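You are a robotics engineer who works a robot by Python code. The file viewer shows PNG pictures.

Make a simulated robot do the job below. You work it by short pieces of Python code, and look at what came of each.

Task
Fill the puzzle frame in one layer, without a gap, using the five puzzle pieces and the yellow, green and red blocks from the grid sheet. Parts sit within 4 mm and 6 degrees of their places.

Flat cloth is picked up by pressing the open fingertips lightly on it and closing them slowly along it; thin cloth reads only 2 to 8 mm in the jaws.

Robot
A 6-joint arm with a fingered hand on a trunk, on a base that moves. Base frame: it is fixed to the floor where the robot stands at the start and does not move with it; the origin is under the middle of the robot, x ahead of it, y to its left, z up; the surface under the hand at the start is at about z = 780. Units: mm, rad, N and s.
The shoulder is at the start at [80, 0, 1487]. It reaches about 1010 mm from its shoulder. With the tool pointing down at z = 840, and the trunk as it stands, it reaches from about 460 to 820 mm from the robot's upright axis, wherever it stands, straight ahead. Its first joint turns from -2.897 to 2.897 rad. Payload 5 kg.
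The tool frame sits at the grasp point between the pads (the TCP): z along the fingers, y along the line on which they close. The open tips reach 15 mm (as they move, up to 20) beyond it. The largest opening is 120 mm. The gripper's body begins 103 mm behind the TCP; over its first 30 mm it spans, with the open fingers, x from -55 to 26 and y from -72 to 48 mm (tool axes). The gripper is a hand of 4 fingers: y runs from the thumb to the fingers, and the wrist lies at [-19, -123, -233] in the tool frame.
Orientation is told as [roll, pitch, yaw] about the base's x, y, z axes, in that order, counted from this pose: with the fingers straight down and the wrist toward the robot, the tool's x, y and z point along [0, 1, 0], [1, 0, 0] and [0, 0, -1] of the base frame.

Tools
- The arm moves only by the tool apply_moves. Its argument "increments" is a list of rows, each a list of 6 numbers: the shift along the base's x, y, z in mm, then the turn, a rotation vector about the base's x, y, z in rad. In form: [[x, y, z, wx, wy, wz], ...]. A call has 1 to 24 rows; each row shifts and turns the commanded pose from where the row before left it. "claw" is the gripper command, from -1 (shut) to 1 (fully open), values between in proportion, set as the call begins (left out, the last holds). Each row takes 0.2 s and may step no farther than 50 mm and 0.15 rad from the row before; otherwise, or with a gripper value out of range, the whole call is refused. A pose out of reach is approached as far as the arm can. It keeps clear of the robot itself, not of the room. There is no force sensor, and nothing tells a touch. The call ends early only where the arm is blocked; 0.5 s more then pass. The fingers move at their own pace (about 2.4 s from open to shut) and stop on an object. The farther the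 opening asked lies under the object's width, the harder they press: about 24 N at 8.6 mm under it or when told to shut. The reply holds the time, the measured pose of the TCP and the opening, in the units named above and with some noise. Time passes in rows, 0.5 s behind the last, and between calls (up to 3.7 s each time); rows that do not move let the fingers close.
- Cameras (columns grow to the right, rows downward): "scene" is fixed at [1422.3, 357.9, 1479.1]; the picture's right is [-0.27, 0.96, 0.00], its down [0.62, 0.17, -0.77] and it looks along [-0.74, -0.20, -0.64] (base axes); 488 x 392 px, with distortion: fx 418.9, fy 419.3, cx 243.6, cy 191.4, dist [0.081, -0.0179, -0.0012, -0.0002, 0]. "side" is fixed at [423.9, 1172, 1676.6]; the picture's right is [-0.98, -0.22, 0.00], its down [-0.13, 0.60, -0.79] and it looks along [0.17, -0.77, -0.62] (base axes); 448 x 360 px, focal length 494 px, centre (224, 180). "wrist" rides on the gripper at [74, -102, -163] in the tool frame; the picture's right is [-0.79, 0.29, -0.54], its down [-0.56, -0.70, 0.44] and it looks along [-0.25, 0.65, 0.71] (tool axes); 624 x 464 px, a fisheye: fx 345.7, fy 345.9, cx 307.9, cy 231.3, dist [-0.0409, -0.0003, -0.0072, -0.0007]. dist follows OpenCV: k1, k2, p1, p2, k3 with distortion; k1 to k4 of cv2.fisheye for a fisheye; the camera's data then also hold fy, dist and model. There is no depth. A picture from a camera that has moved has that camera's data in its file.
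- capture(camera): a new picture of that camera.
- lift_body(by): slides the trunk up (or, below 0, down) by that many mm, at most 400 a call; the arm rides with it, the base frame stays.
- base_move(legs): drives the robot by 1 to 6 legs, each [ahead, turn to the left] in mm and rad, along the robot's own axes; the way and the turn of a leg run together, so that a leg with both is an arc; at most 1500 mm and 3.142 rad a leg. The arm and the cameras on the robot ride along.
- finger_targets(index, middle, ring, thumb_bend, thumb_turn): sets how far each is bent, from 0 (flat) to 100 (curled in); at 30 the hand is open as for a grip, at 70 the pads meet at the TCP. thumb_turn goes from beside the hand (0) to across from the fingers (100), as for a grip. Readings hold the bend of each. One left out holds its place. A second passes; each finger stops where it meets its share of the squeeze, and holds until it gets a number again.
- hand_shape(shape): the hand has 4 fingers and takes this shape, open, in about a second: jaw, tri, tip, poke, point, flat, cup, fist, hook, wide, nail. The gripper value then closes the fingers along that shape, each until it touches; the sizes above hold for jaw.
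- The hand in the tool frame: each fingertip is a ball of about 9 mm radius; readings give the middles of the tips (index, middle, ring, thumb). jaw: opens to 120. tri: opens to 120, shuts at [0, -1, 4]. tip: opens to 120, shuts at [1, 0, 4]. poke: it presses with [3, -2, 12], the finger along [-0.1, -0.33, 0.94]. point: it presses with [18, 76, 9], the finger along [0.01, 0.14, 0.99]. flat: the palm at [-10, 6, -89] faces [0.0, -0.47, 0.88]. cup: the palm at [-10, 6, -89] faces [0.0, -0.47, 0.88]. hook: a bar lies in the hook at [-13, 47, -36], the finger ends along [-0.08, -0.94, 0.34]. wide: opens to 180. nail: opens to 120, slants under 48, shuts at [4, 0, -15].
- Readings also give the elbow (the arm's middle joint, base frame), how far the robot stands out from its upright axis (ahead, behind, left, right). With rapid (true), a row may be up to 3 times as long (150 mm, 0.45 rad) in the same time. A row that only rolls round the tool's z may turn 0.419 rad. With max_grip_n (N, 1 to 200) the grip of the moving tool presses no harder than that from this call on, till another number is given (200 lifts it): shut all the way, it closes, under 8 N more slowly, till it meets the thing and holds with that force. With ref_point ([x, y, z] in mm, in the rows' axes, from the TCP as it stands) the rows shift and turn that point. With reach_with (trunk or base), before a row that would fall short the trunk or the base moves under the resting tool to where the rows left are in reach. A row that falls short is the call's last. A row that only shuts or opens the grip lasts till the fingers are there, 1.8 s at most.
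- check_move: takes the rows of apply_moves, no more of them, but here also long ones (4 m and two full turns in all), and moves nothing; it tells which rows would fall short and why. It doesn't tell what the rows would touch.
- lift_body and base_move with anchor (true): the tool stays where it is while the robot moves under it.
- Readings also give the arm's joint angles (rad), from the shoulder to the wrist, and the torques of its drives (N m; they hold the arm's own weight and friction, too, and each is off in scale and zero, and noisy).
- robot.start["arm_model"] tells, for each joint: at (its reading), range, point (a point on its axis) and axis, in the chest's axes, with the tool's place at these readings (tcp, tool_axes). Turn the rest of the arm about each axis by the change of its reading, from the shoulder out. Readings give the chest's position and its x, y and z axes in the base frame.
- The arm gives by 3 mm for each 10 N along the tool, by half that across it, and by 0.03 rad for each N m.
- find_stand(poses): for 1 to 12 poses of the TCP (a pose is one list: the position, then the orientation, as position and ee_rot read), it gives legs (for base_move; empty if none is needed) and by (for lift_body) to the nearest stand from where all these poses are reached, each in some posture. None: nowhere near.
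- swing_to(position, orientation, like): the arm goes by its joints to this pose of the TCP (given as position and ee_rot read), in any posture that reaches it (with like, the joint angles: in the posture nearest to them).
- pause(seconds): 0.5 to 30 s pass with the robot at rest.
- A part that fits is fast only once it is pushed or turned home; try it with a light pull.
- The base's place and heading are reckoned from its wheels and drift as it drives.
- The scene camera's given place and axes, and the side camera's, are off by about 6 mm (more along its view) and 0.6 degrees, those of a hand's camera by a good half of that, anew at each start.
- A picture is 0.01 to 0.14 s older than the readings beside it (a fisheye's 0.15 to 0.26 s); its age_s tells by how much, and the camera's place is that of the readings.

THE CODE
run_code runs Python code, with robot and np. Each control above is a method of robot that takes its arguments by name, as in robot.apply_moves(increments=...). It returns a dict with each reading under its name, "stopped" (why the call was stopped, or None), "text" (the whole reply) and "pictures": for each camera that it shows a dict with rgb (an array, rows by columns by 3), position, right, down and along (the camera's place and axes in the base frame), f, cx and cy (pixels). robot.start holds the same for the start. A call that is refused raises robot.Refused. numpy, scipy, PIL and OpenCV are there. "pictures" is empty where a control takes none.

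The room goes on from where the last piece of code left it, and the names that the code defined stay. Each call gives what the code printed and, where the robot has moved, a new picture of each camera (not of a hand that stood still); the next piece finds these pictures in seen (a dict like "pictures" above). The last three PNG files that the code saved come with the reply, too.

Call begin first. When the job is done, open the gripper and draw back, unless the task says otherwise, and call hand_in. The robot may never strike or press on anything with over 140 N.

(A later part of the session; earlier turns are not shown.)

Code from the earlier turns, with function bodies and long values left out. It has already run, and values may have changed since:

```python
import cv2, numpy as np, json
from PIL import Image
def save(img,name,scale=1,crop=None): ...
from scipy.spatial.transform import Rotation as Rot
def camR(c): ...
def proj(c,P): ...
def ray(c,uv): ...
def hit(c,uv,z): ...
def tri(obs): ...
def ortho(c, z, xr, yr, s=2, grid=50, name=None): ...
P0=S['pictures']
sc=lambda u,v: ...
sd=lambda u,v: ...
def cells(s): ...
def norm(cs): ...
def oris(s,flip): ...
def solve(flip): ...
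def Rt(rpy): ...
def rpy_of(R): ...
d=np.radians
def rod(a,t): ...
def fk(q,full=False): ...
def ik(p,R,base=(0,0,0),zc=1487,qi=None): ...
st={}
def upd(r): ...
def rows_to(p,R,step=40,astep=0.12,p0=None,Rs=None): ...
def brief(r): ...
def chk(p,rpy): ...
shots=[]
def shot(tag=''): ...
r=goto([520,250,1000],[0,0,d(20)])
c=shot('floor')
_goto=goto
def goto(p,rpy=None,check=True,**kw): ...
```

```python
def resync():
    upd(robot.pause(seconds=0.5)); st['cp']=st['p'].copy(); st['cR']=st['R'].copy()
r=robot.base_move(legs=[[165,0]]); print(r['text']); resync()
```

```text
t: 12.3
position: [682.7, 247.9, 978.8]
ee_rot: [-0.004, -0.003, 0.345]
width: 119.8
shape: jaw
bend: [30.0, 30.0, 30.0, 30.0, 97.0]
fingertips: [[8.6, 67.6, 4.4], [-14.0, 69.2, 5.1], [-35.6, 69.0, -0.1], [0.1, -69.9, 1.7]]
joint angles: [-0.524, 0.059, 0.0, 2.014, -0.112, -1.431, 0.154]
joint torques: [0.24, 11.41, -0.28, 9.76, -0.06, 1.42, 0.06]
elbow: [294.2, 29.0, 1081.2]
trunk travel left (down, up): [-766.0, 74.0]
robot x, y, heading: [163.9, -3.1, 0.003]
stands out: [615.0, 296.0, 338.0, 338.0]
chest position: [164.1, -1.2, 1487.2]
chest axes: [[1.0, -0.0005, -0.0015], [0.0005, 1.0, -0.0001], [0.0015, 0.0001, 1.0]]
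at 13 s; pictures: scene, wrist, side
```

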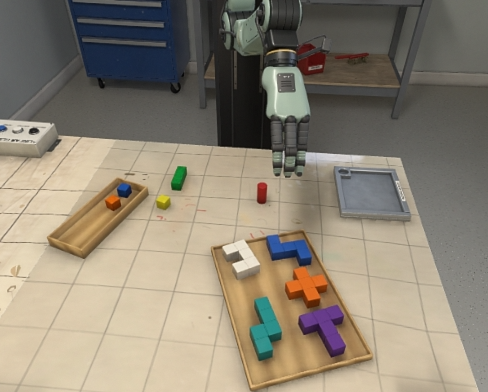

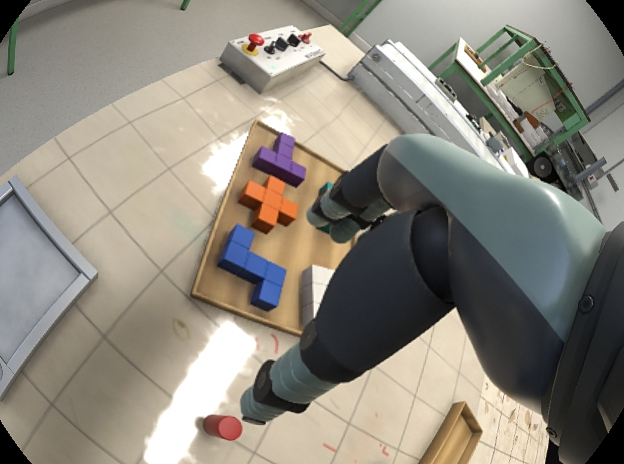

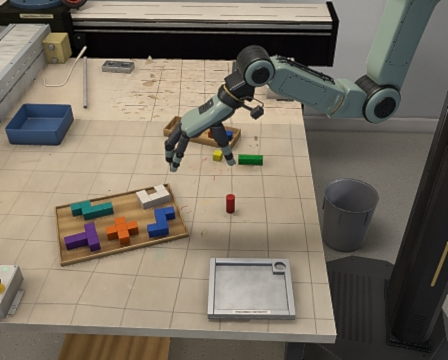

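```python
shots.clear()
views=[([600,360,900],11),([540,370,870],11),([560,400,870],50),([600,470,880],100),([590,420,950],80),([640,440,930],50),([580,350,950],20)]
for p,y in views:
    goto(p,[0,0,d(y)]); shot('frame')
def sheet(cs,name,cols=2,scale=1,crop=None):
    ims=[c['rgb'] if isinstance(c,dict) else c for c in cs]
    if crop: ims=[i[crop[1]:crop[3],crop[0]:crop[2]] for i in ims]
    while len(ims)%cols: ims.append(np.zeros_like(ims[0]))
    save(np.vstack([np.hstack(ims[i:i+cols]) for i in range(0,len(ims),cols)]),name,scale)
sheet(shots,'a.png',3)
save(shots[1]['rgb'],'b.png',3,(0,60,400,464))
for c in shots:
    print(c['tR'].T@(c['position']-c['tp']), (c['tR'].T@camR(c).T).T.ravel())
```

```text
pos [601.9, 361.5, 899.1] rot [-0.001, -0.004, 0.19] w 119.8 q [-0.927, 0.058, 0.0, 1.768, -0.431, -1.337, 0.73] zc 1487.1 stop None
pos [540.7, 370.2, 869.2] rot [-0.001, -0.005, 0.19] w 119.8 q [-1.066, -0.012, 0.0, 1.761, -0.501, -1.328, 0.892] zc 1487.0 stop None
pos [559.8, 399.5, 869.9] rot [0.0, 0.002, 0.874] w 119.8 q [-0.859, 0.021, 0.0, 1.73, 0.012, -1.105, -0.017] zc 1487.0 stop None
pos [597.7, 471.6, 878.8] rot [0.004, -0.002, 1.747] w 119.8 q [-0.726, 0.393, 0.0, 1.251, 0.564, -1.314, -1.075] zc 1487.0 stop None
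pos [592.3, 419.7, 946.9] rot [0.001, -0.002, 1.394] w 119.8 q [-0.705, 0.215, 0.0, 1.712, 0.4, -1.414, -0.649] zc 1487.0 stop None
pos [642.0, 438.9, 928.8] rot [0.0, -0.003, 0.874] w 119.8 q [-0.784, 0.243, 0.0, 1.618, 0.059, -1.213, -0.093] zc 1487.0 stop None
pos [580.0, 349.5, 950.2] rot [0.006, -0.001, 0.347] w 119.8 q [-0.899, 0.01, 0.0, 1.976, -0.321, -1.421, 0.508] zc 1487.0 stop None
[  72.811 -102.926 -164.186] [-0.788  0.291 -0.543 -0.562 -0.699  0.442 -0.251  0.653  0.714]
[  74.701 -102.159 -163.385] [-0.789  0.288 -0.543 -0.56  -0.699  0.443 -0.252  0.654  0.713]
[  75.291 -103.524 -162.793] [-0.79   0.287 -0.542 -0.559 -0.7    0.444 -0.252  0.654  0.713]
[  73.41  -101.395 -163.011] [-0.789  0.288 -0.542 -0.56  -0.701  0.442 -0.253  0.653  0.714]
[  73.459 -101.899 -163.227] [-0.79   0.288 -0.542 -0.559 -0.701  0.442 -0.252  0.652  0.715]
[  73.752 -101.821 -162.833] [-0.79   0.285 -0.543 -0.558 -0.702  0.443 -0.255  0.652  0.714]
[  74.822 -101.059 -162.702] [-0.79   0.286 -0.543 -0.558 -0.702  0.442 -0.254  0.652  0.714]
at 27 s; pictures: scene, wrist, side, a.png, b.png
```

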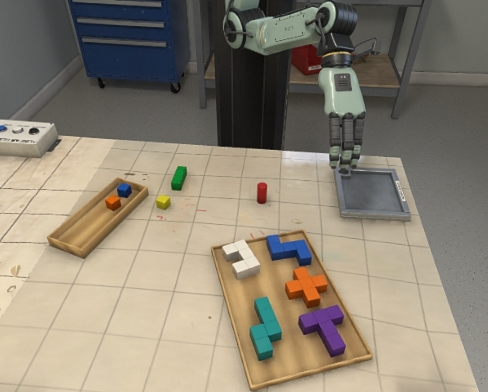

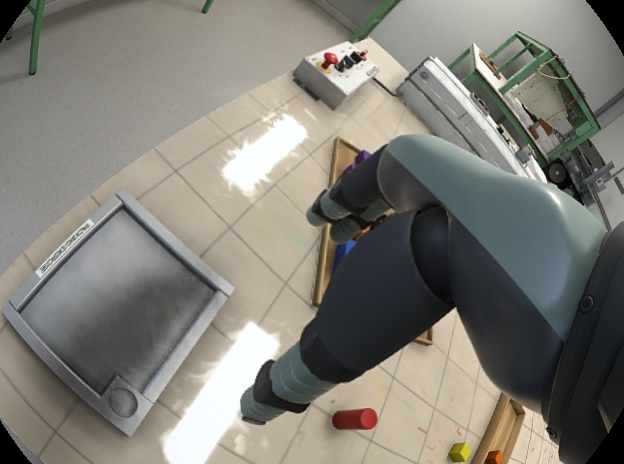

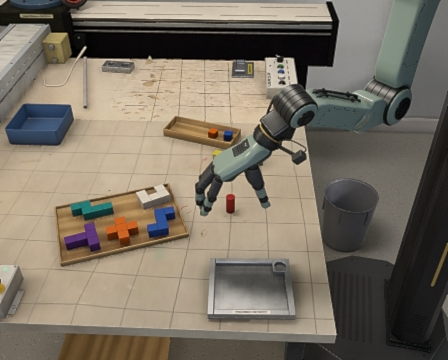

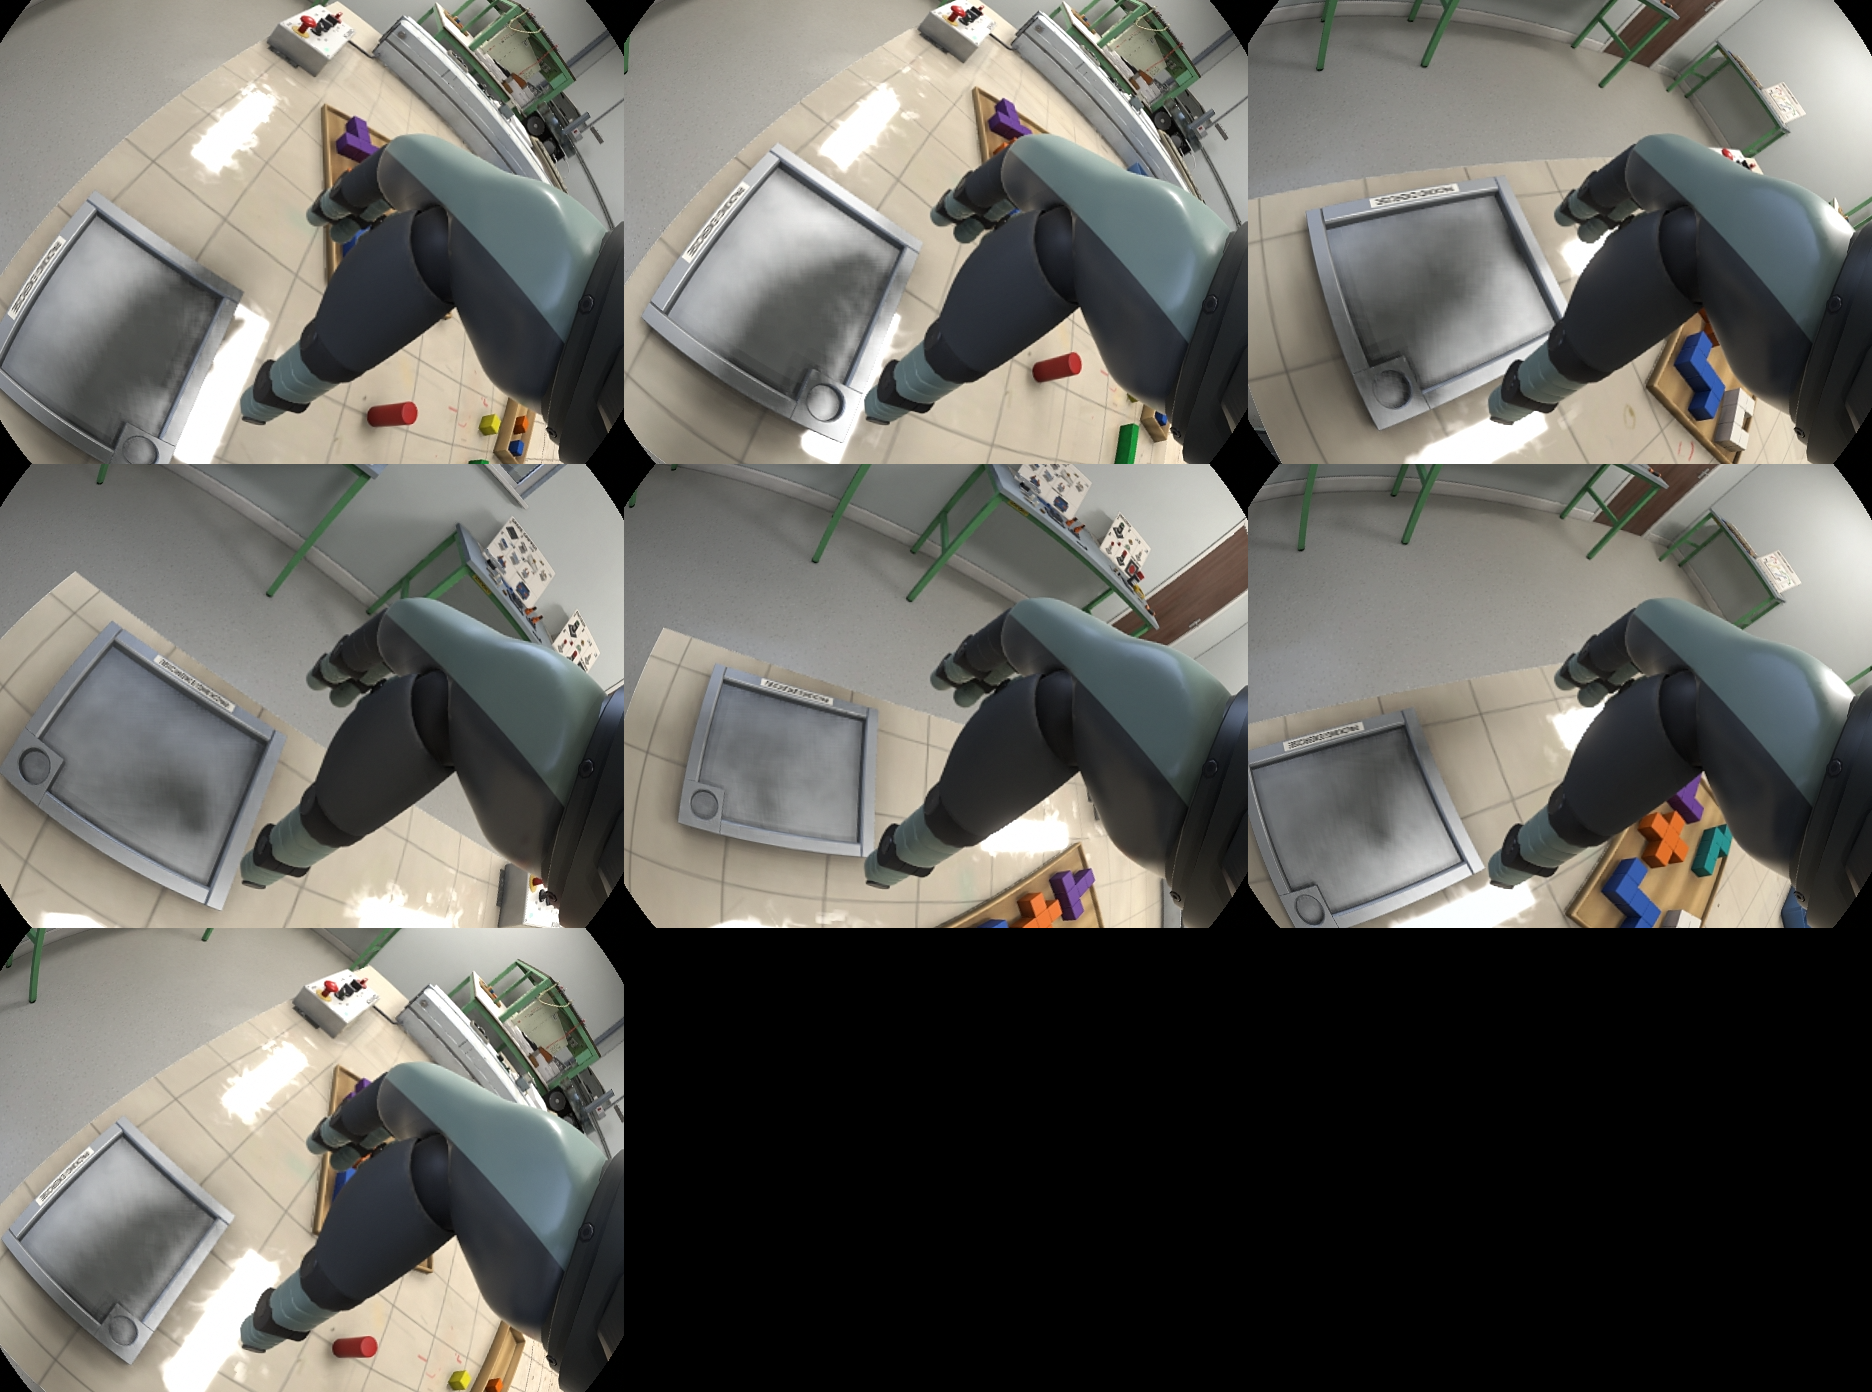

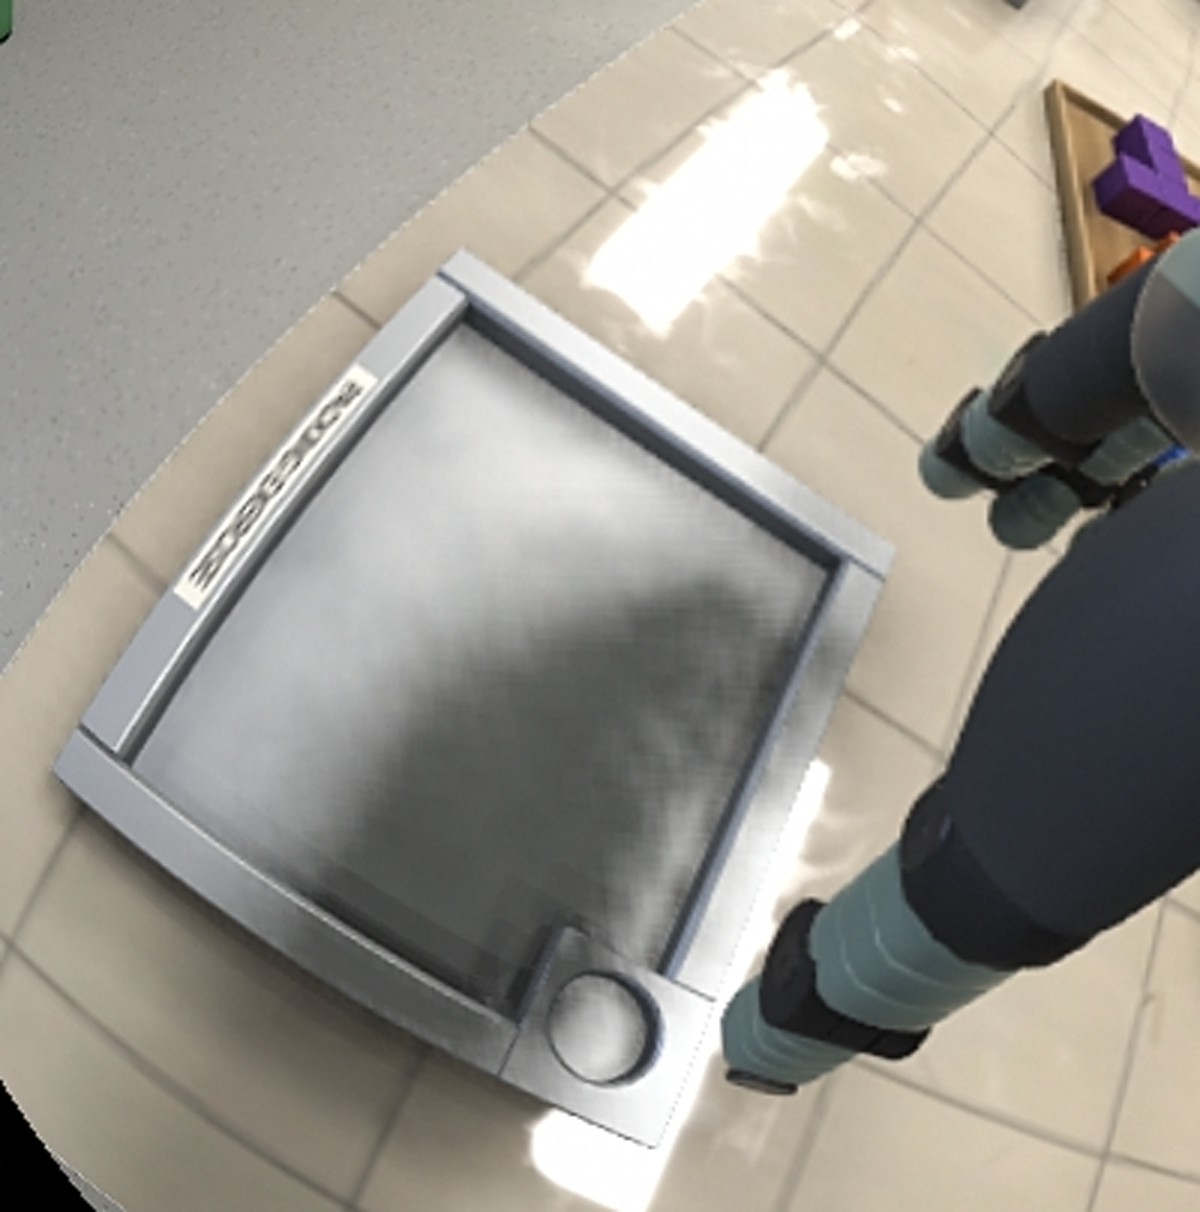

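```python
def fkw(r):
    T=fk(np.array(r['joint angles'])); Rc=np.array(r['chest axes']).T
    return Rc@T[:3,3]+r['chest position'], Rc@T[:3,:3]
for c,(p,y) in zip(shots,views):
    pf,Rf=fkw(c['rd'])
    Rm=Rf.T@camR(c).T
    if c is shots[0]: Rm0=Rm
    print('read-cmd',c['tp']-p,'fk-cmd',pf-p,'cam in fk',Rf.T@(c['position']-pf),Rot.from_matrix(Rm@Rm0.T).as_rotvec()*1000,'fk rot',(rpy_of(Rf)-[0,0,d(y)])*1000)
ims=[ortho(c,794,(400,680),(320,570),2.5) for c in shots]
sheet(ims[:6],'a.png',3)
```

```text
read-cmd [ 1.9  1.6 -0.9] fk-cmd [ 0.163  1.135 -0.49 ] cam in fk [  73.231 -101.123 -163.646] [-0.  0.  0.] fk rot [ 0.069 -3.562 -0.85 ]
read-cmd [ 0.7  0.3 -0.7] fk-cmd [ 0.997 -0.322 -1.05 ] cam in fk [  75.188 -102.44  -163.751] [-2.667  3.42   2.043] fk rot [-2.652 -2.93  -1.096]
read-cmd [ 0.1 -0.6 -0.1] fk-cmd [-0.752  0.075 -0.19 ] cam in fk [  74.199 -103.431 -162.926] [-1.06   2.803  2.011] fk rot [-0.016  1.601  0.315]
read-cmd [-2.3  1.6 -1.2] fk-cmd [-0.778  1.3   -0.674] cam in fk [  74.59  -101.007 -162.492] [-0.523  2.945  1.211] fk rot [ 3.07  -1.443  0.555]
read-cmd [ 2.1 -0.5 -3.1] fk-cmd [ 1.787  0.093 -3.473] cam in fk [  73.108 -102.503 -163.526] [0.286 1.826 1.675] fk rot [ 1.685  0.23  -0.769]
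read-cmd [ 1.7 -0.8 -1.3] fk-cmd [ 0.562  0.489 -0.954] cam in fk [  71.633 -101.95  -162.759] [1.311 2.931 2.543] fk rot [ 0.064 -4.981  1.725]
read-cmd [ 0.  -0.5  0.3] fk-cmd [ 1.088 -0.182 -0.108] cam in fk [  74.782 -102.259 -163.12 ] [0.503 1.053 2.614] fk rot [ 4.455 -0.43   0.063]
at 27 s; pictures: a.png
```

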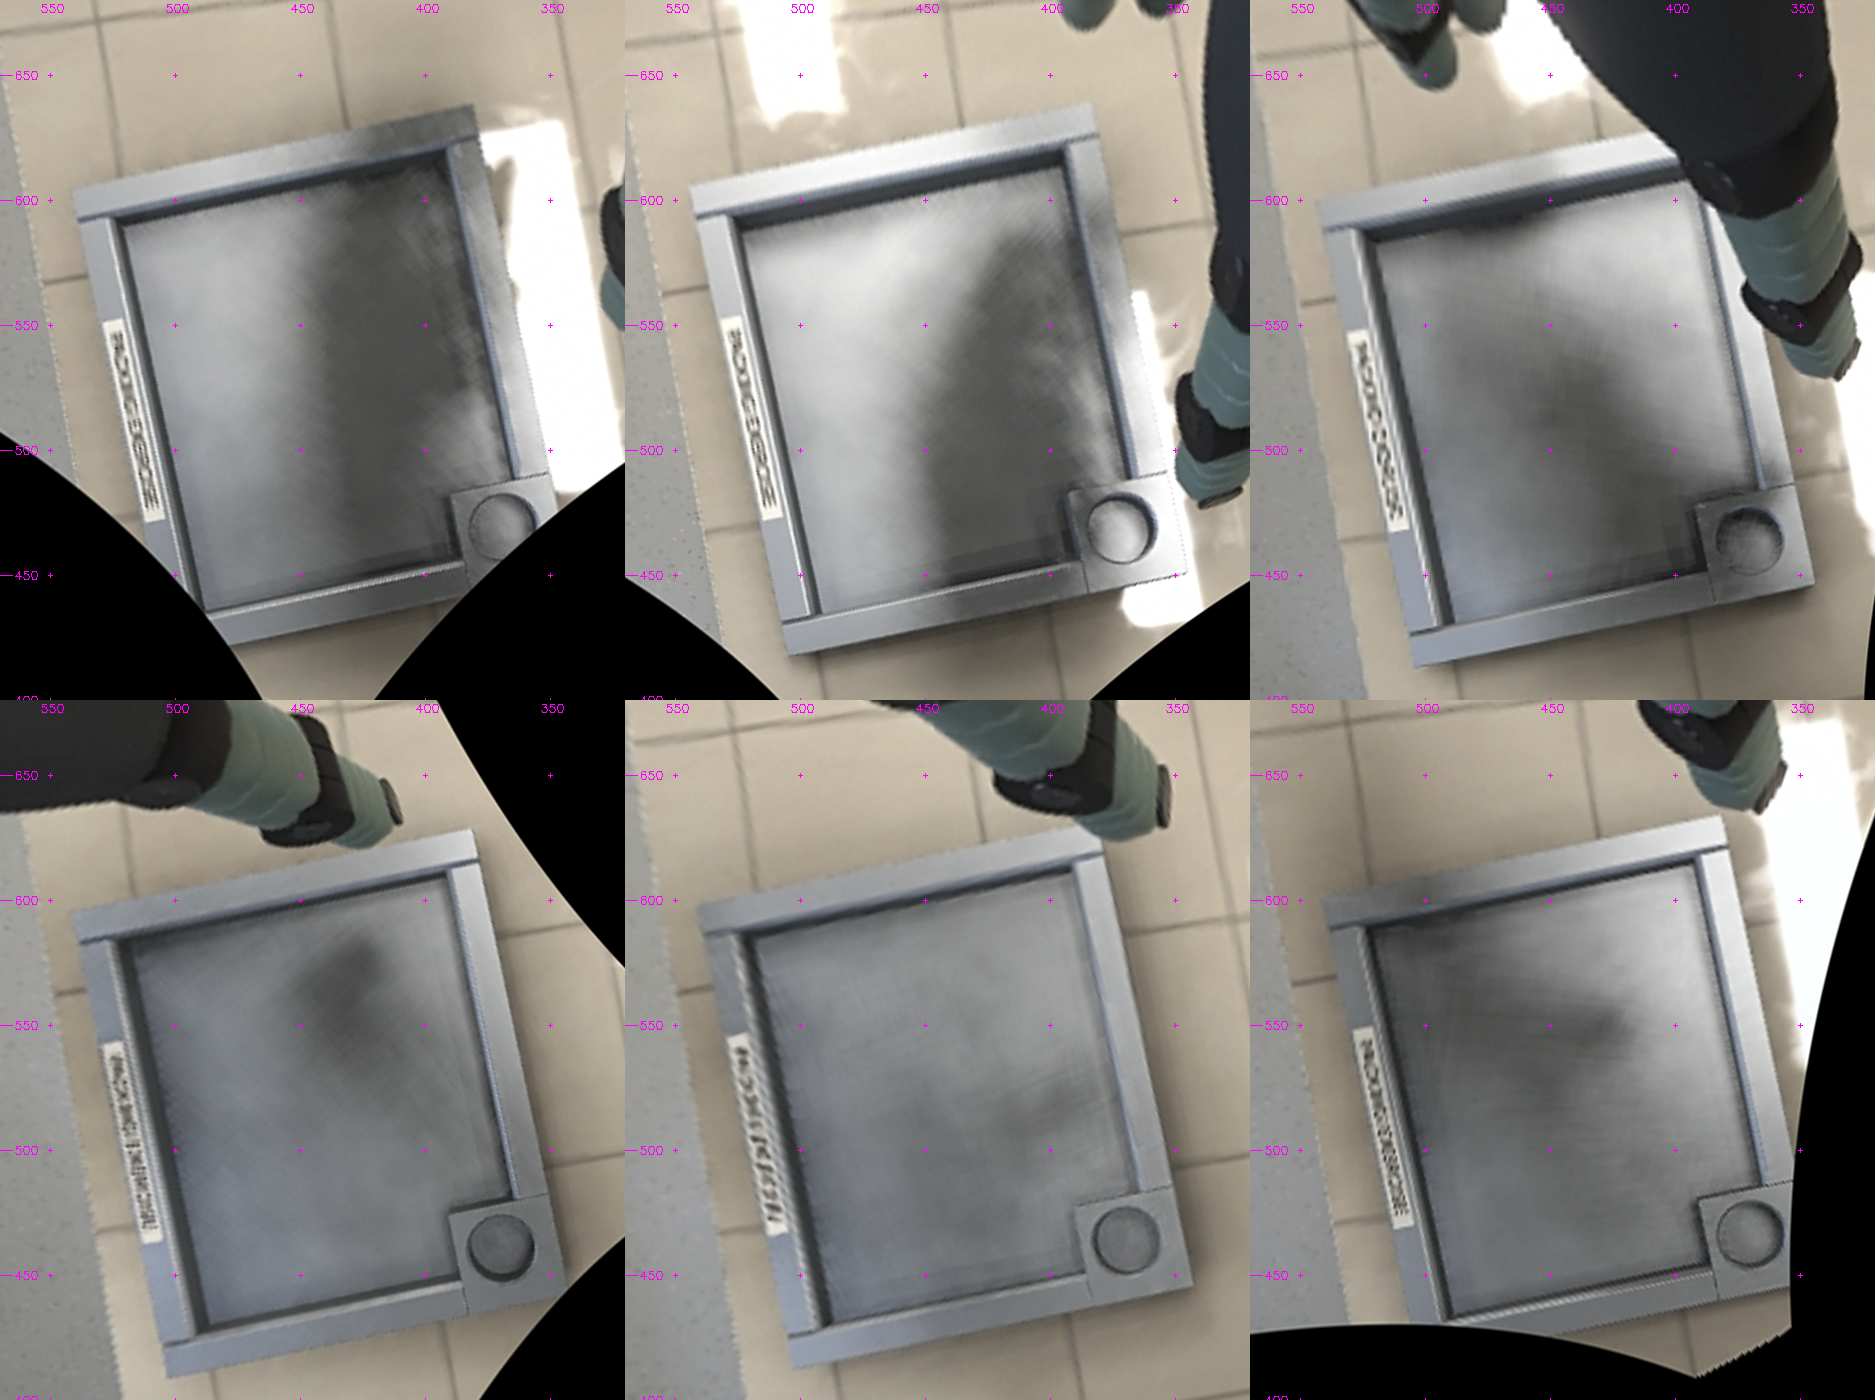

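```python
save(shots[3]['rgb'],'a.png',4,(0,140,300,464))
save(shots[2]['rgb'],'b.png',4,(40,160,330,440))
```

```text
at 27 s; pictures: a.png, b.png
```

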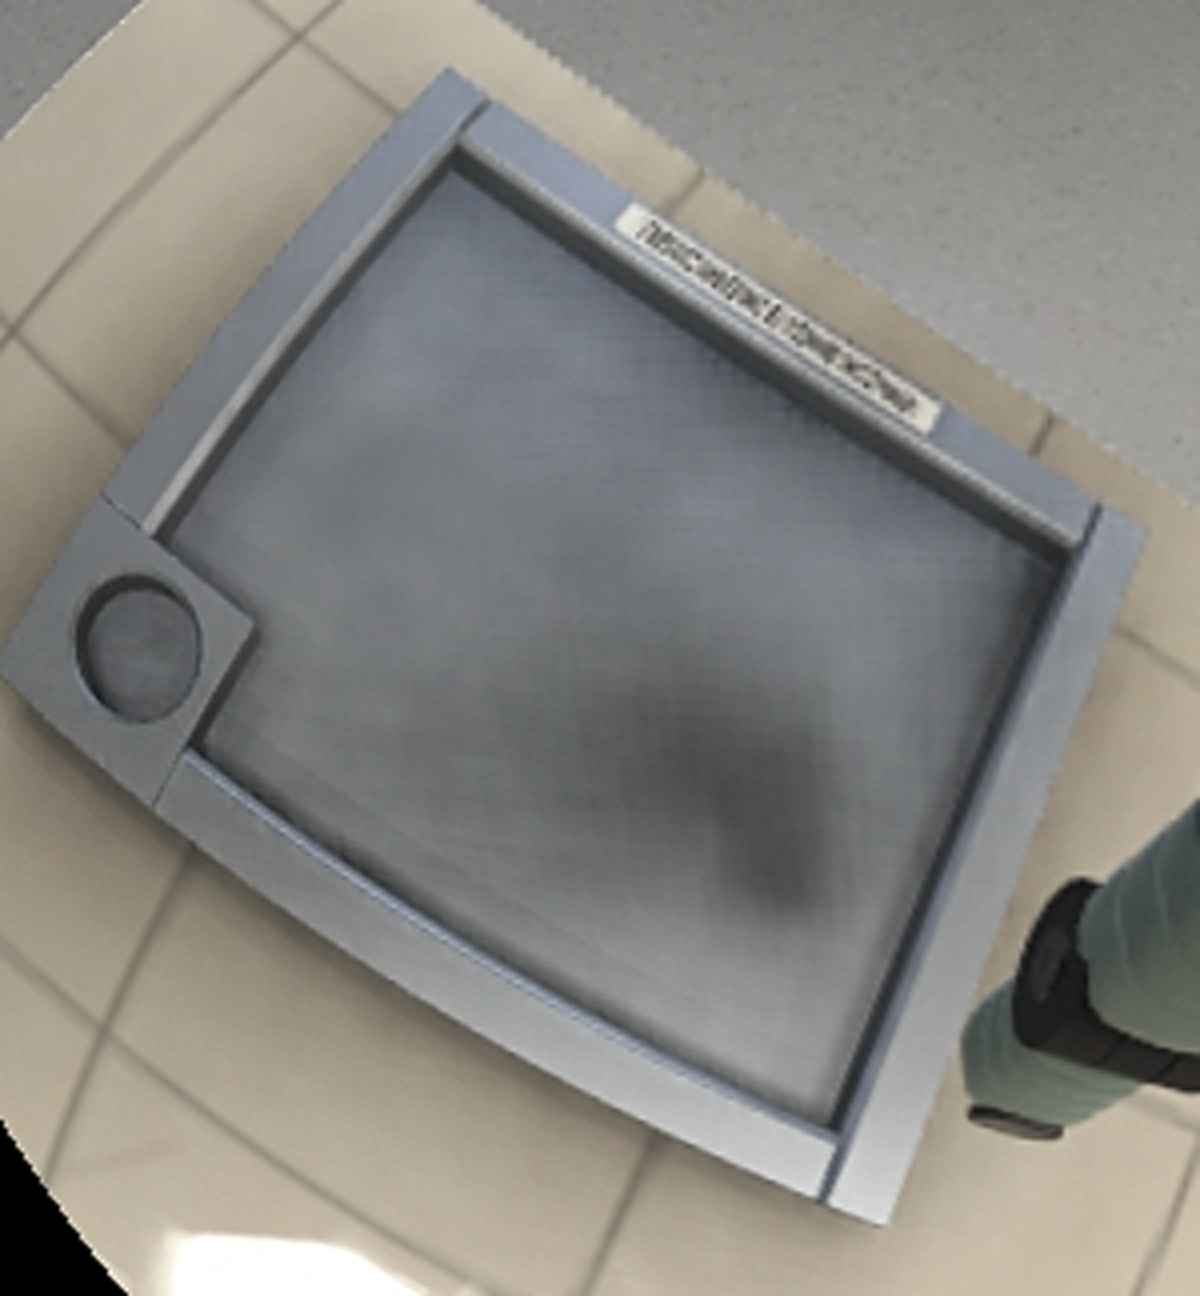

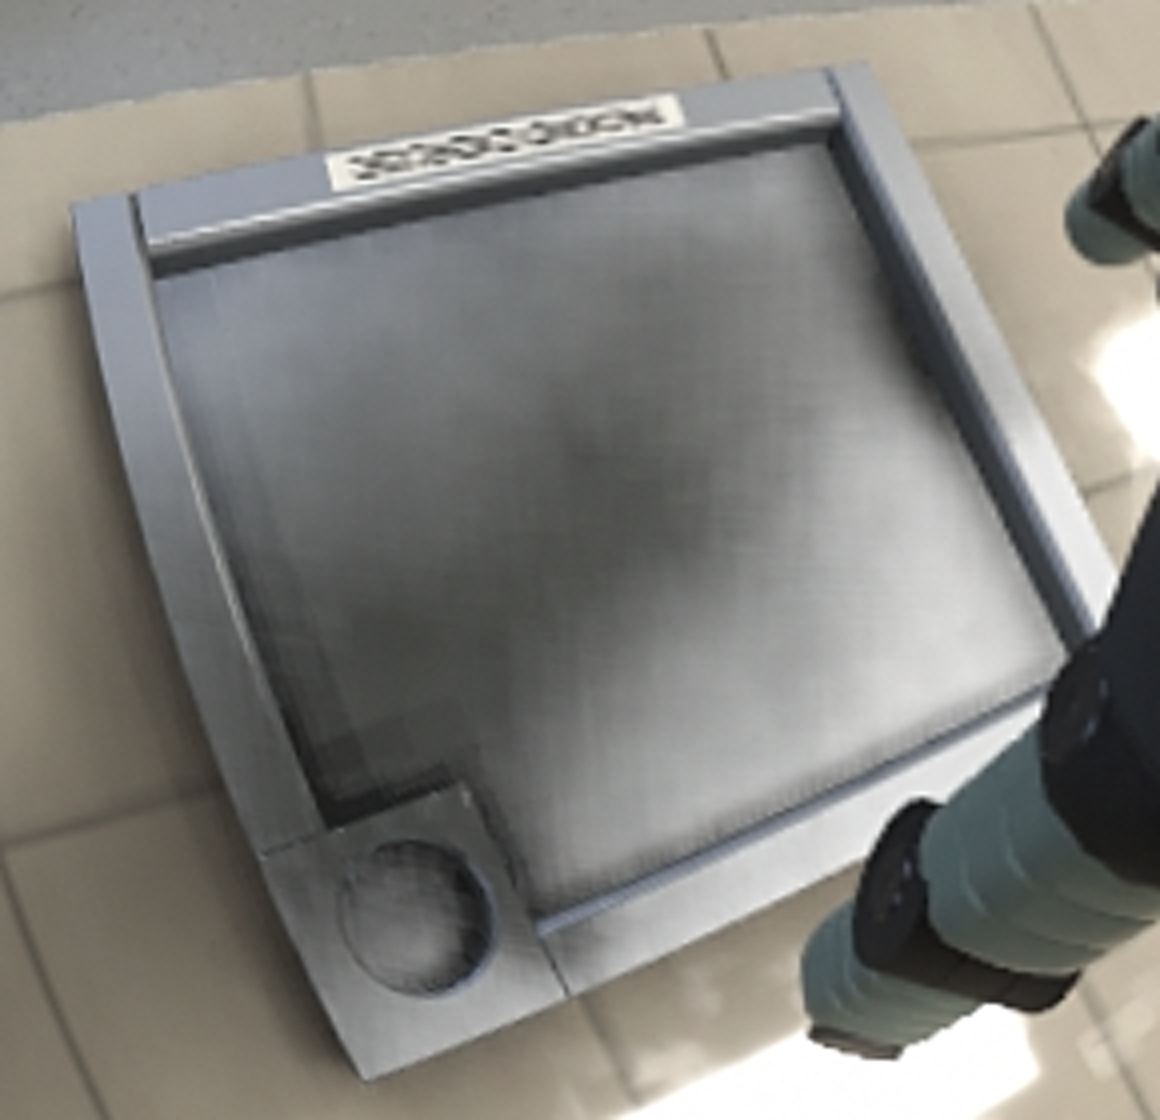

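```python
views2=[([780,260,920],10),([850,240,900],30),([900,300,900],20),([930,220,900],0),([880,150,890],20),([820,200,890],70),([840,120,900],-30),([720,130,900],20),([720,-60,880],0),([680,-60,880],-50)]
for p,y in views2:
    goto(p,[0,0,d(y)],quiet=True); shot('tray')
sheet(shots[7:],'a.png',3)
```

```text
at 50 s; pictures: scene, wrist, side, a.png
```

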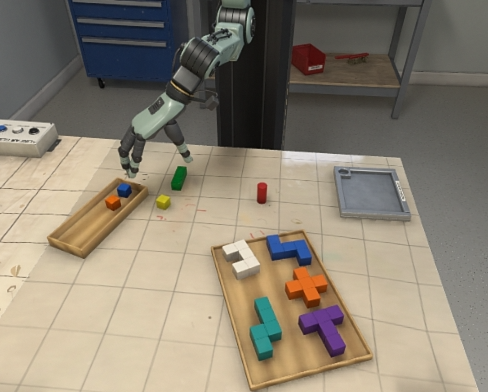

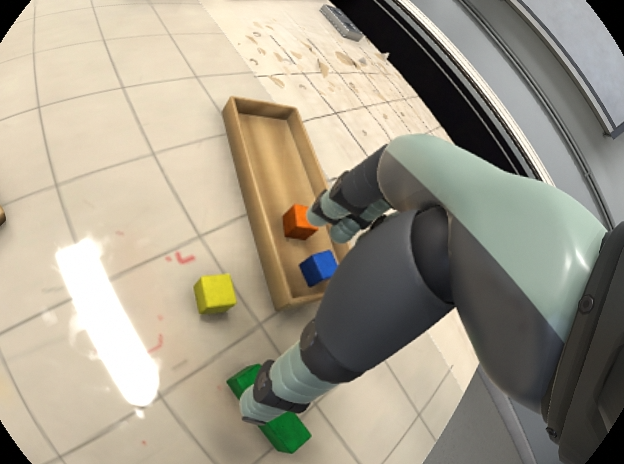

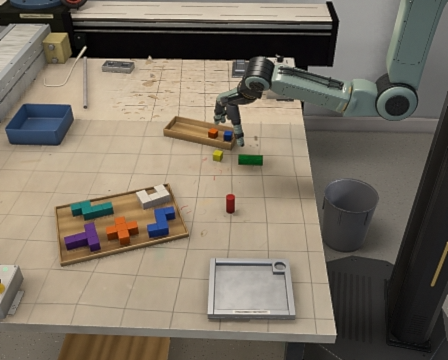

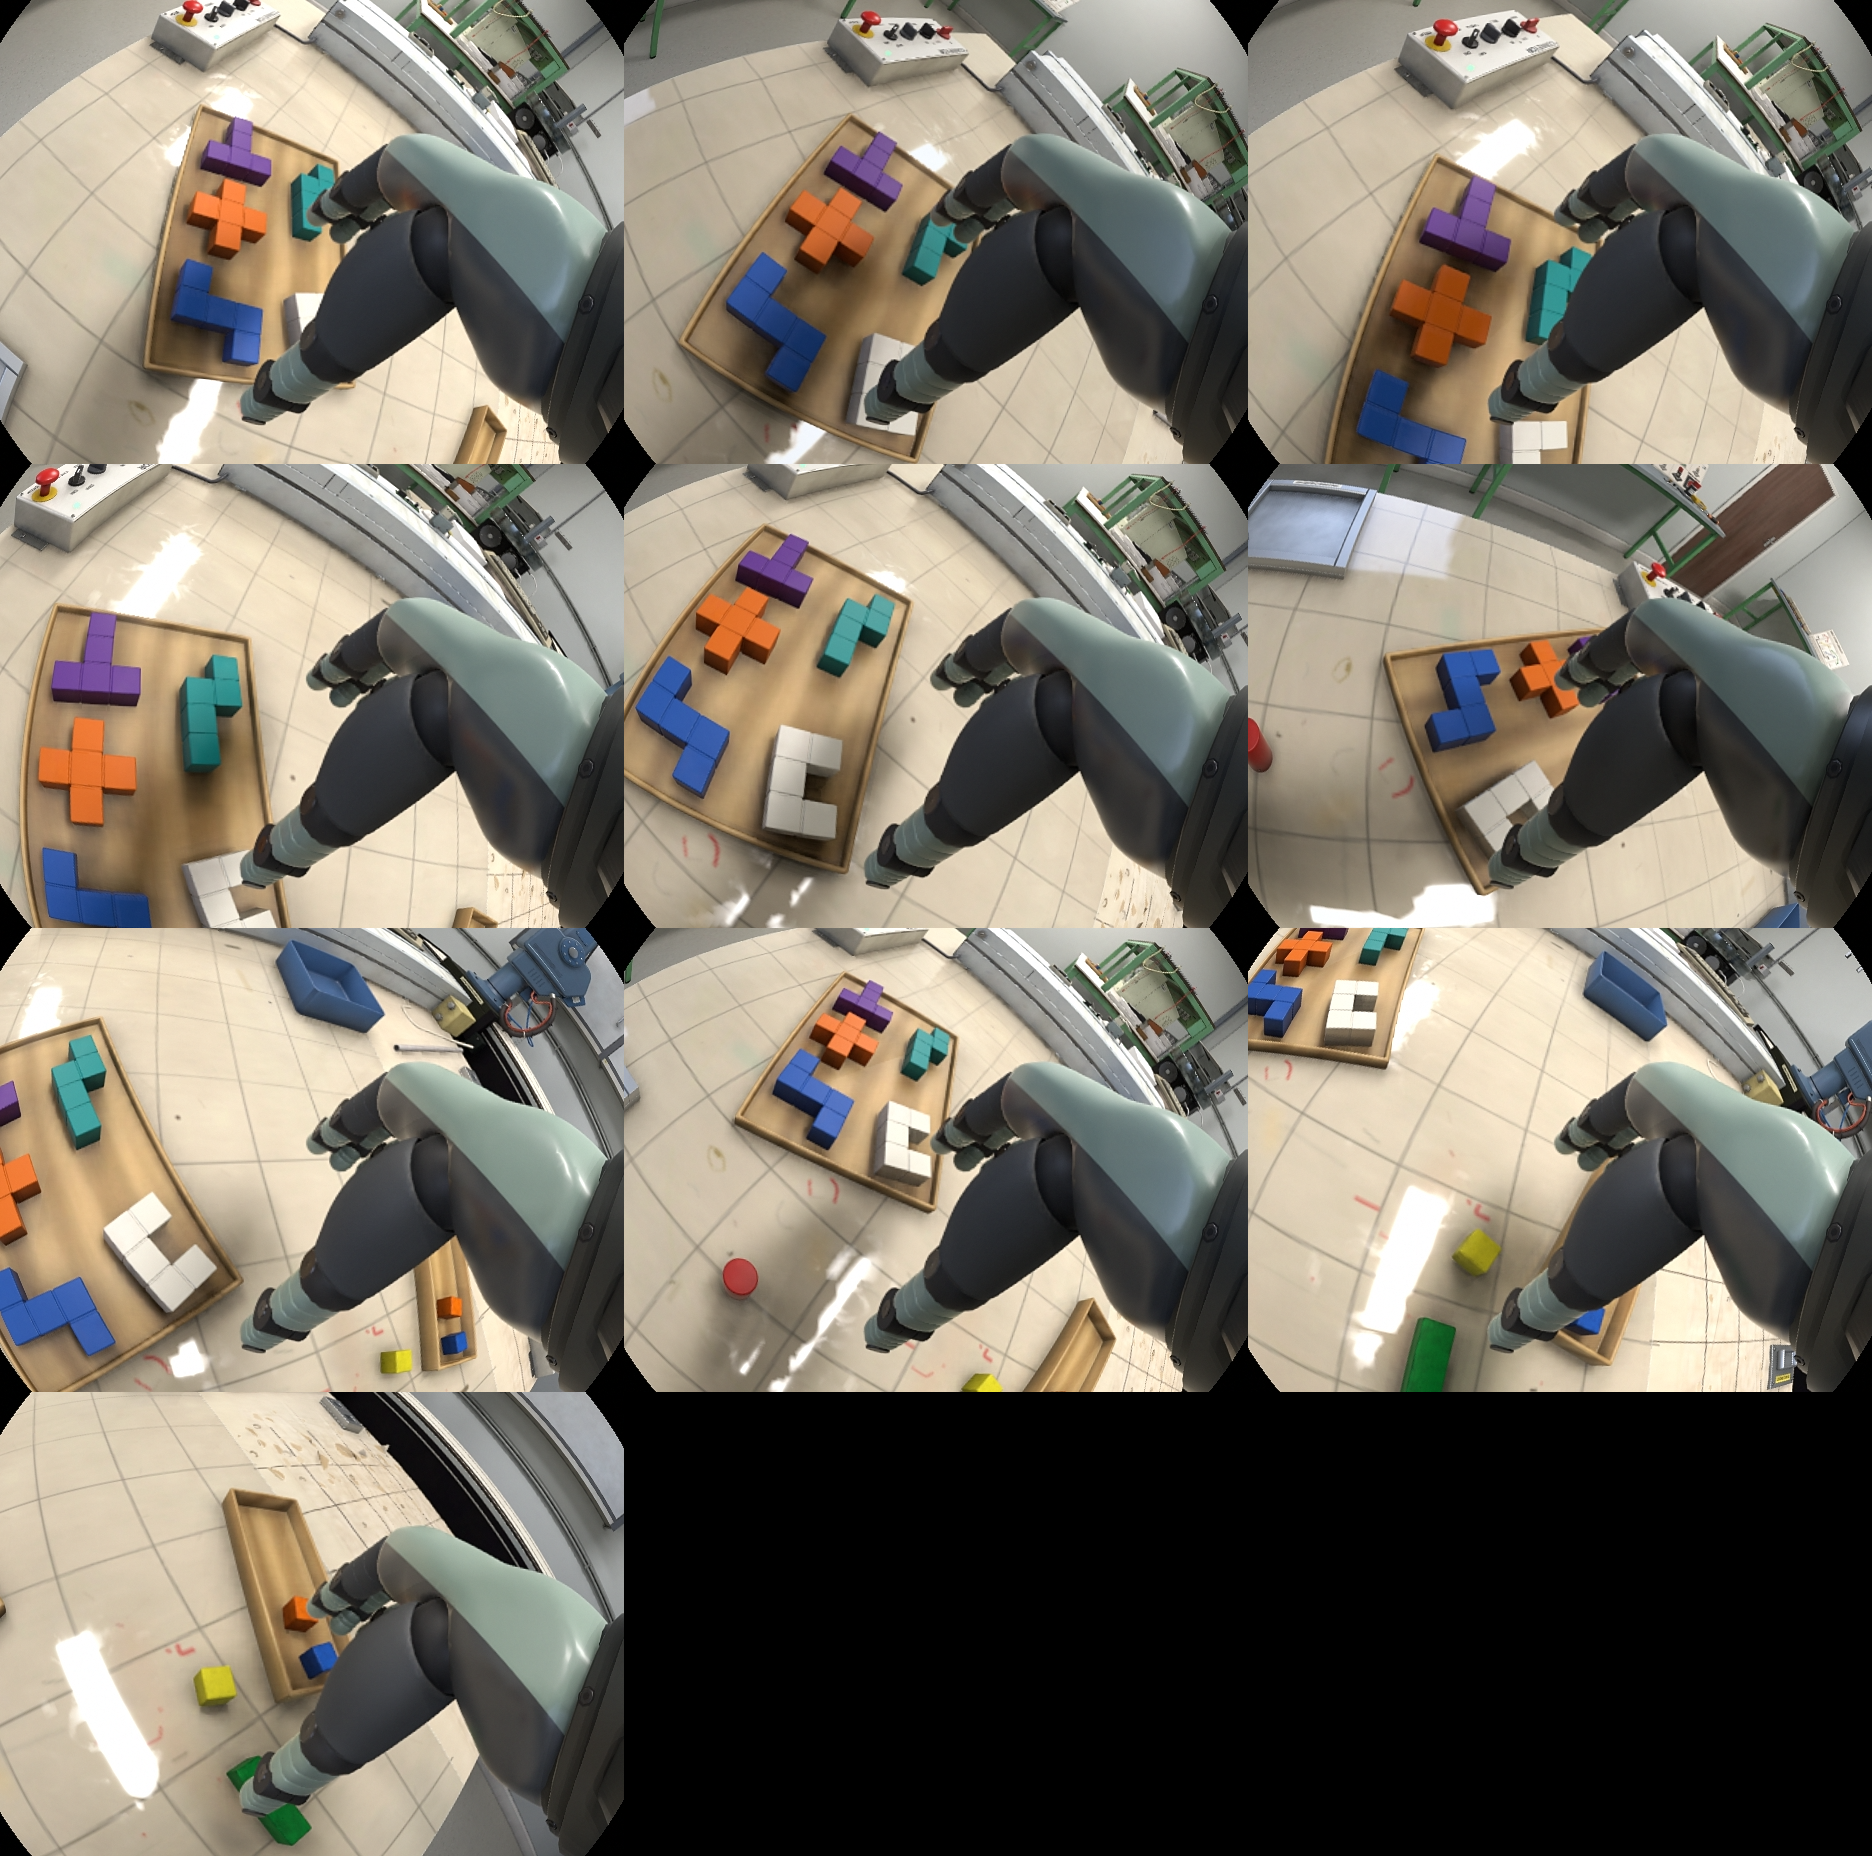

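```python
from scipy.ndimage import map_coordinates, gaussian_filter
SOL=["UUUZZ","UNUZG","NNZZG","NTYXG","NTXXX","TTTXo"]
PC={k:np.array([(2.5-r,2.-c) for r in range(6) for c in range(5) if SOL[r][c]==k]) for k in 'UZNTXGY'}
CEN={k:v.mean(0) for k,v in PC.items()}
def outline(cs):
    s={(round(a*2),round(b*2)) for a,b in cs}; E={}
    for a,b in s:
        for (dx,dy),p,q in [((2,0),(1,-1),(1,1)),((0,2),(1,1),(-1,1)),((-2,0),(-1,1),(-1,-1)),((0,-2),(-1,-1),(1,-1))]:
            if (a+dx,b+dy) not in s: E[(a+p[0],b+p[1])]=(a+q[0],b+q[1])
    v=[min(E)]
    while E[v[-1]]!=v[0]: v.append(E[v[-1]])
    v=np.array(v)/2.; keep=[];N=[]
    for i in range(len(v)):
        e0=v[i]-v[i-1]; e1=v[(i+1)%len(v)]-v[i]
        if abs(e0[0]*e1[1]-e0[1]*e1[0])>.1: keep.append(v[i]); N.append([e0[1]+e1[1],-e0[0]-e1[0]])
    return np.array(keep),np.array(N)
OUT={k:outline(v) for k,v in PC.items()}
def pverts(k,p,g,h):
    v,N=OUT[k]; xy=(v-CEN[k])*p-N*g; n=len(xy)
    return np.r_[np.c_[xy,np.full(n,h)],np.c_[xy,np.zeros(n)]]
def pedges(k):
    n=len(OUT[k][0]); return [(i,(i+1)%n) for i in range(n)]+[(n+i,n+(i+1)%n) for i in range(n)]+[(i,i+n) for i in range(n)]
def pboxes(k,p,g,h):
    cs=(PC[k]-CEN[k])*p; B=[]; e=p/2-g
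    for i,a in enumerate(cs):
        B.append(([a[0]-e,a[1]-e,0],[a[0]+e,a[1]+e,h]))
        for b in cs[i+1:]:
            if abs(np.linalg.norm(a-b)-p)<.1: B.append((np.r_[np.minimum(a,b)-e,0],np.r_[np.maximum(a,b)+e,h]))
    return np.array(B,float)
def poseM(x):
    # x,y,z,yaw[,rx,ry]
    R=rod([0,0,1],x[3])
    if len(x)>4: R=Rot.from_rotvec([x[4],x[5],0]).as_matrix()@R
    return R,np.array(x[:3],float)
def occl(P,C,R,t,B,eps=0.25):
    p=(P-t)@R; c=(C-t)@R; dv=c-p; dv[np.abs(dv)<1e-9]=1e-9
    a=(B[None,:,0]+eps-p[:,None])/dv[:,None]; b=(B[None,:,1]-eps-p[:,None])/dv[:,None]
    lo=np.minimum(a,b).max(2); hi=np.maximum(a,b).min(2)
    return ((hi>lo)&(hi>0)&(lo<1)).any(1)
HM_open=np.array([(236,400),(252,362),(298,340),(322,285),(350,245),(326,244),(302,222),(312,195),(385,138),(420,128),(624,215),(624,464),(540,464),(530,420),(480,385),(448,322),(365,382),(330,395),(305,418),(245,430)])
def mkmask(poly):
    m=np.zeros((464,624),np.uint8); cv2.fillPoly(m,[np.int32(poly)],1); return m>0
MASK_open=mkmask(HM_open)
yy,xx=np.mgrid[:464,:624]; MASK_rim=(np.hypot(xx-308,yy-231)>338)|(xx<4)|(yy<4)|(xx>619)|(yy>459)
def prep(c):
    if 'lin' not in c:
        c['lin']=gaussian_filter(c['rgb'].astype(float),(0.5,0.5,0))
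    return c['lin']
def search(c,uv,nrm,tan,rad,thr=4.):
    im=prep(c); s=np.arange(-rad-1,rad+1.01,0.25); prof=0
    for o in (-1,0,1):
        Q=uv[:,None]+nrm[:,None]*s[None,:,None]+tan[:,None]*o
        prof=prof+np.stack([map_coordinates(im[...,ch],[Q[...,1],Q[...,0]],order=1,mode='nearest') for ch in range(3)],-1)/3
    g=np.linalg.norm(prof[:,4:]-prof[:,:-4],axis=-1); s=s[2:-2]
    pk=np.zeros_like(g,bool); pk[:,1:-1]=(g[:,1:-1]>=g[:,:-2])&(g[:,1:-1]>g[:,2:])
    sc_=np.where(pk,g*np.exp(-0.5*(s/(0.8*rad))**2),0); i=np.clip(sc_.argmax(1),2,len(s)-3); n=np.arange(len(i))
    W=np.stack([g[n,i+j] for j in (-2,-1,0,1,2)],1); a=W@np.array([2,-1,-2,-1,2])/14; b=W@np.array([-2,-1,0,1,2])/10
    off=s[i]+0.25*np.clip(-b/(2*np.minimum(a,-1e-6)),-2,2)
    return off,g[n,i],(g[n,i]>thr)&(sc_.max(1)>0)
def samples(V,E,step=3.,marg=2.5):
    I=[]
    for a,b in E:
        L=np.linalg.norm(V[a]-V[b]); n=max(1,int((L-2*marg)/step))
        for t in np.linspace(marg/L,1-marg/L,n): I.append((a,b,t))
    I=np.array(I); return I[:,0].astype(int),I[:,1].astype(int),I[:,2:3]
def measure(c,V,E,occ,rad,mask=None,step=3.,thr=4.):
    a,b,t=samples(V,E,step); P=V[a]*(1-t)+V[b]*t; ok=np.ones(len(P),bool)
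    for R,tt,B in occ: ok&=~occl(P,c['position'],R,tt,B)
    uv=proj(c,P); D=V[b]-V[a]; D/=np.linalg.norm(D,axis=1)[:,None]; tan=proj(c,P+D*.5)-uv; ln=np.linalg.norm(tan,axis=1); tan/=np.maximum(ln,1e-9)[:,None]
    H,W=c['rgb'].shape[:2]
    ok&=(uv[:,0]>3)&(uv[:,0]<W-4)&(uv[:,1]>3)&(uv[:,1]<H-4)
    if c.get('model')=='fisheye':
        ok&=ln>0.15
        m=MASK_rim|(c.get('mask',MASK_open) if mask is None else mask); ii=np.clip(np.round(uv).astype(int),0,[W-1,H-1]); ok&=~m[ii[:,1],ii[:,0]]
    if ok.sum()==0: return None
    a,b,t,uv,tan=a[ok],b[ok],t[ok],uv[ok],tan[ok]; nrm=np.c_[-tan[:,1],tan[:,0]]
    off,g,good=search(c,uv,nrm,tan,rad,thr)
    if good.sum()==0: return None
    return dict(a=a[good],b=b[good],t=t[good],uv=(uv+nrm*off[:,None])[good],n=nrm[good],w=np.clip(g[good]/25,0.25,1))
def resid(c,V,m):
    P=V[m['a']]*(1-m['t'])+V[m['b']]*m['t']; return ((proj(c,P)-m['uv'])*m['n']).sum(1)*m['w']
def overlay(c,items,crop=None,scale=3,name=None,col=(255,0,255)):
    H,W=c['rgb'].shape[:2]; crop=crop or (0,0,W,H); x0,y0,x1,y1=crop
    im=cv2.resize(c['rgb'][y0:y1,x0:x1],None,fx=scale,fy=scale,interpolation=cv2.INTER_CUBIC).copy()
    for V,E,occ in items:
        a,b,t=samples(V,E,1.5,0.01); P=V[a]*(1-t)+V[b]*t; ok=np.ones(len(P),bool)
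        for R,tt,B in occ: ok&=~occl(P,c['position'],R,tt,B)
        for u in (proj(c,P[ok])-[x0,y0]+.5)*scale-.5:
            if np.all(np.abs(u)<5000): cv2.circle(im,(int(round(u[0])),int(round(u[1]))),1 if scale>=4 else 0,col,-1)
    if name: Image.fromarray(im).save(name)
    return im
a=ortho(shots[11],803,(720,1080),(120,460),3,name='a.png')
b=ortho(shots[15],800,(560,780),(-120,40),3); b2=ortho(shots[16],800,(560,780),(-120,40),3); Image.fromarray(np.hstack([b,b2])).save('b.png')
```

```text
at 50 s; pictures: a.png, b.png
```

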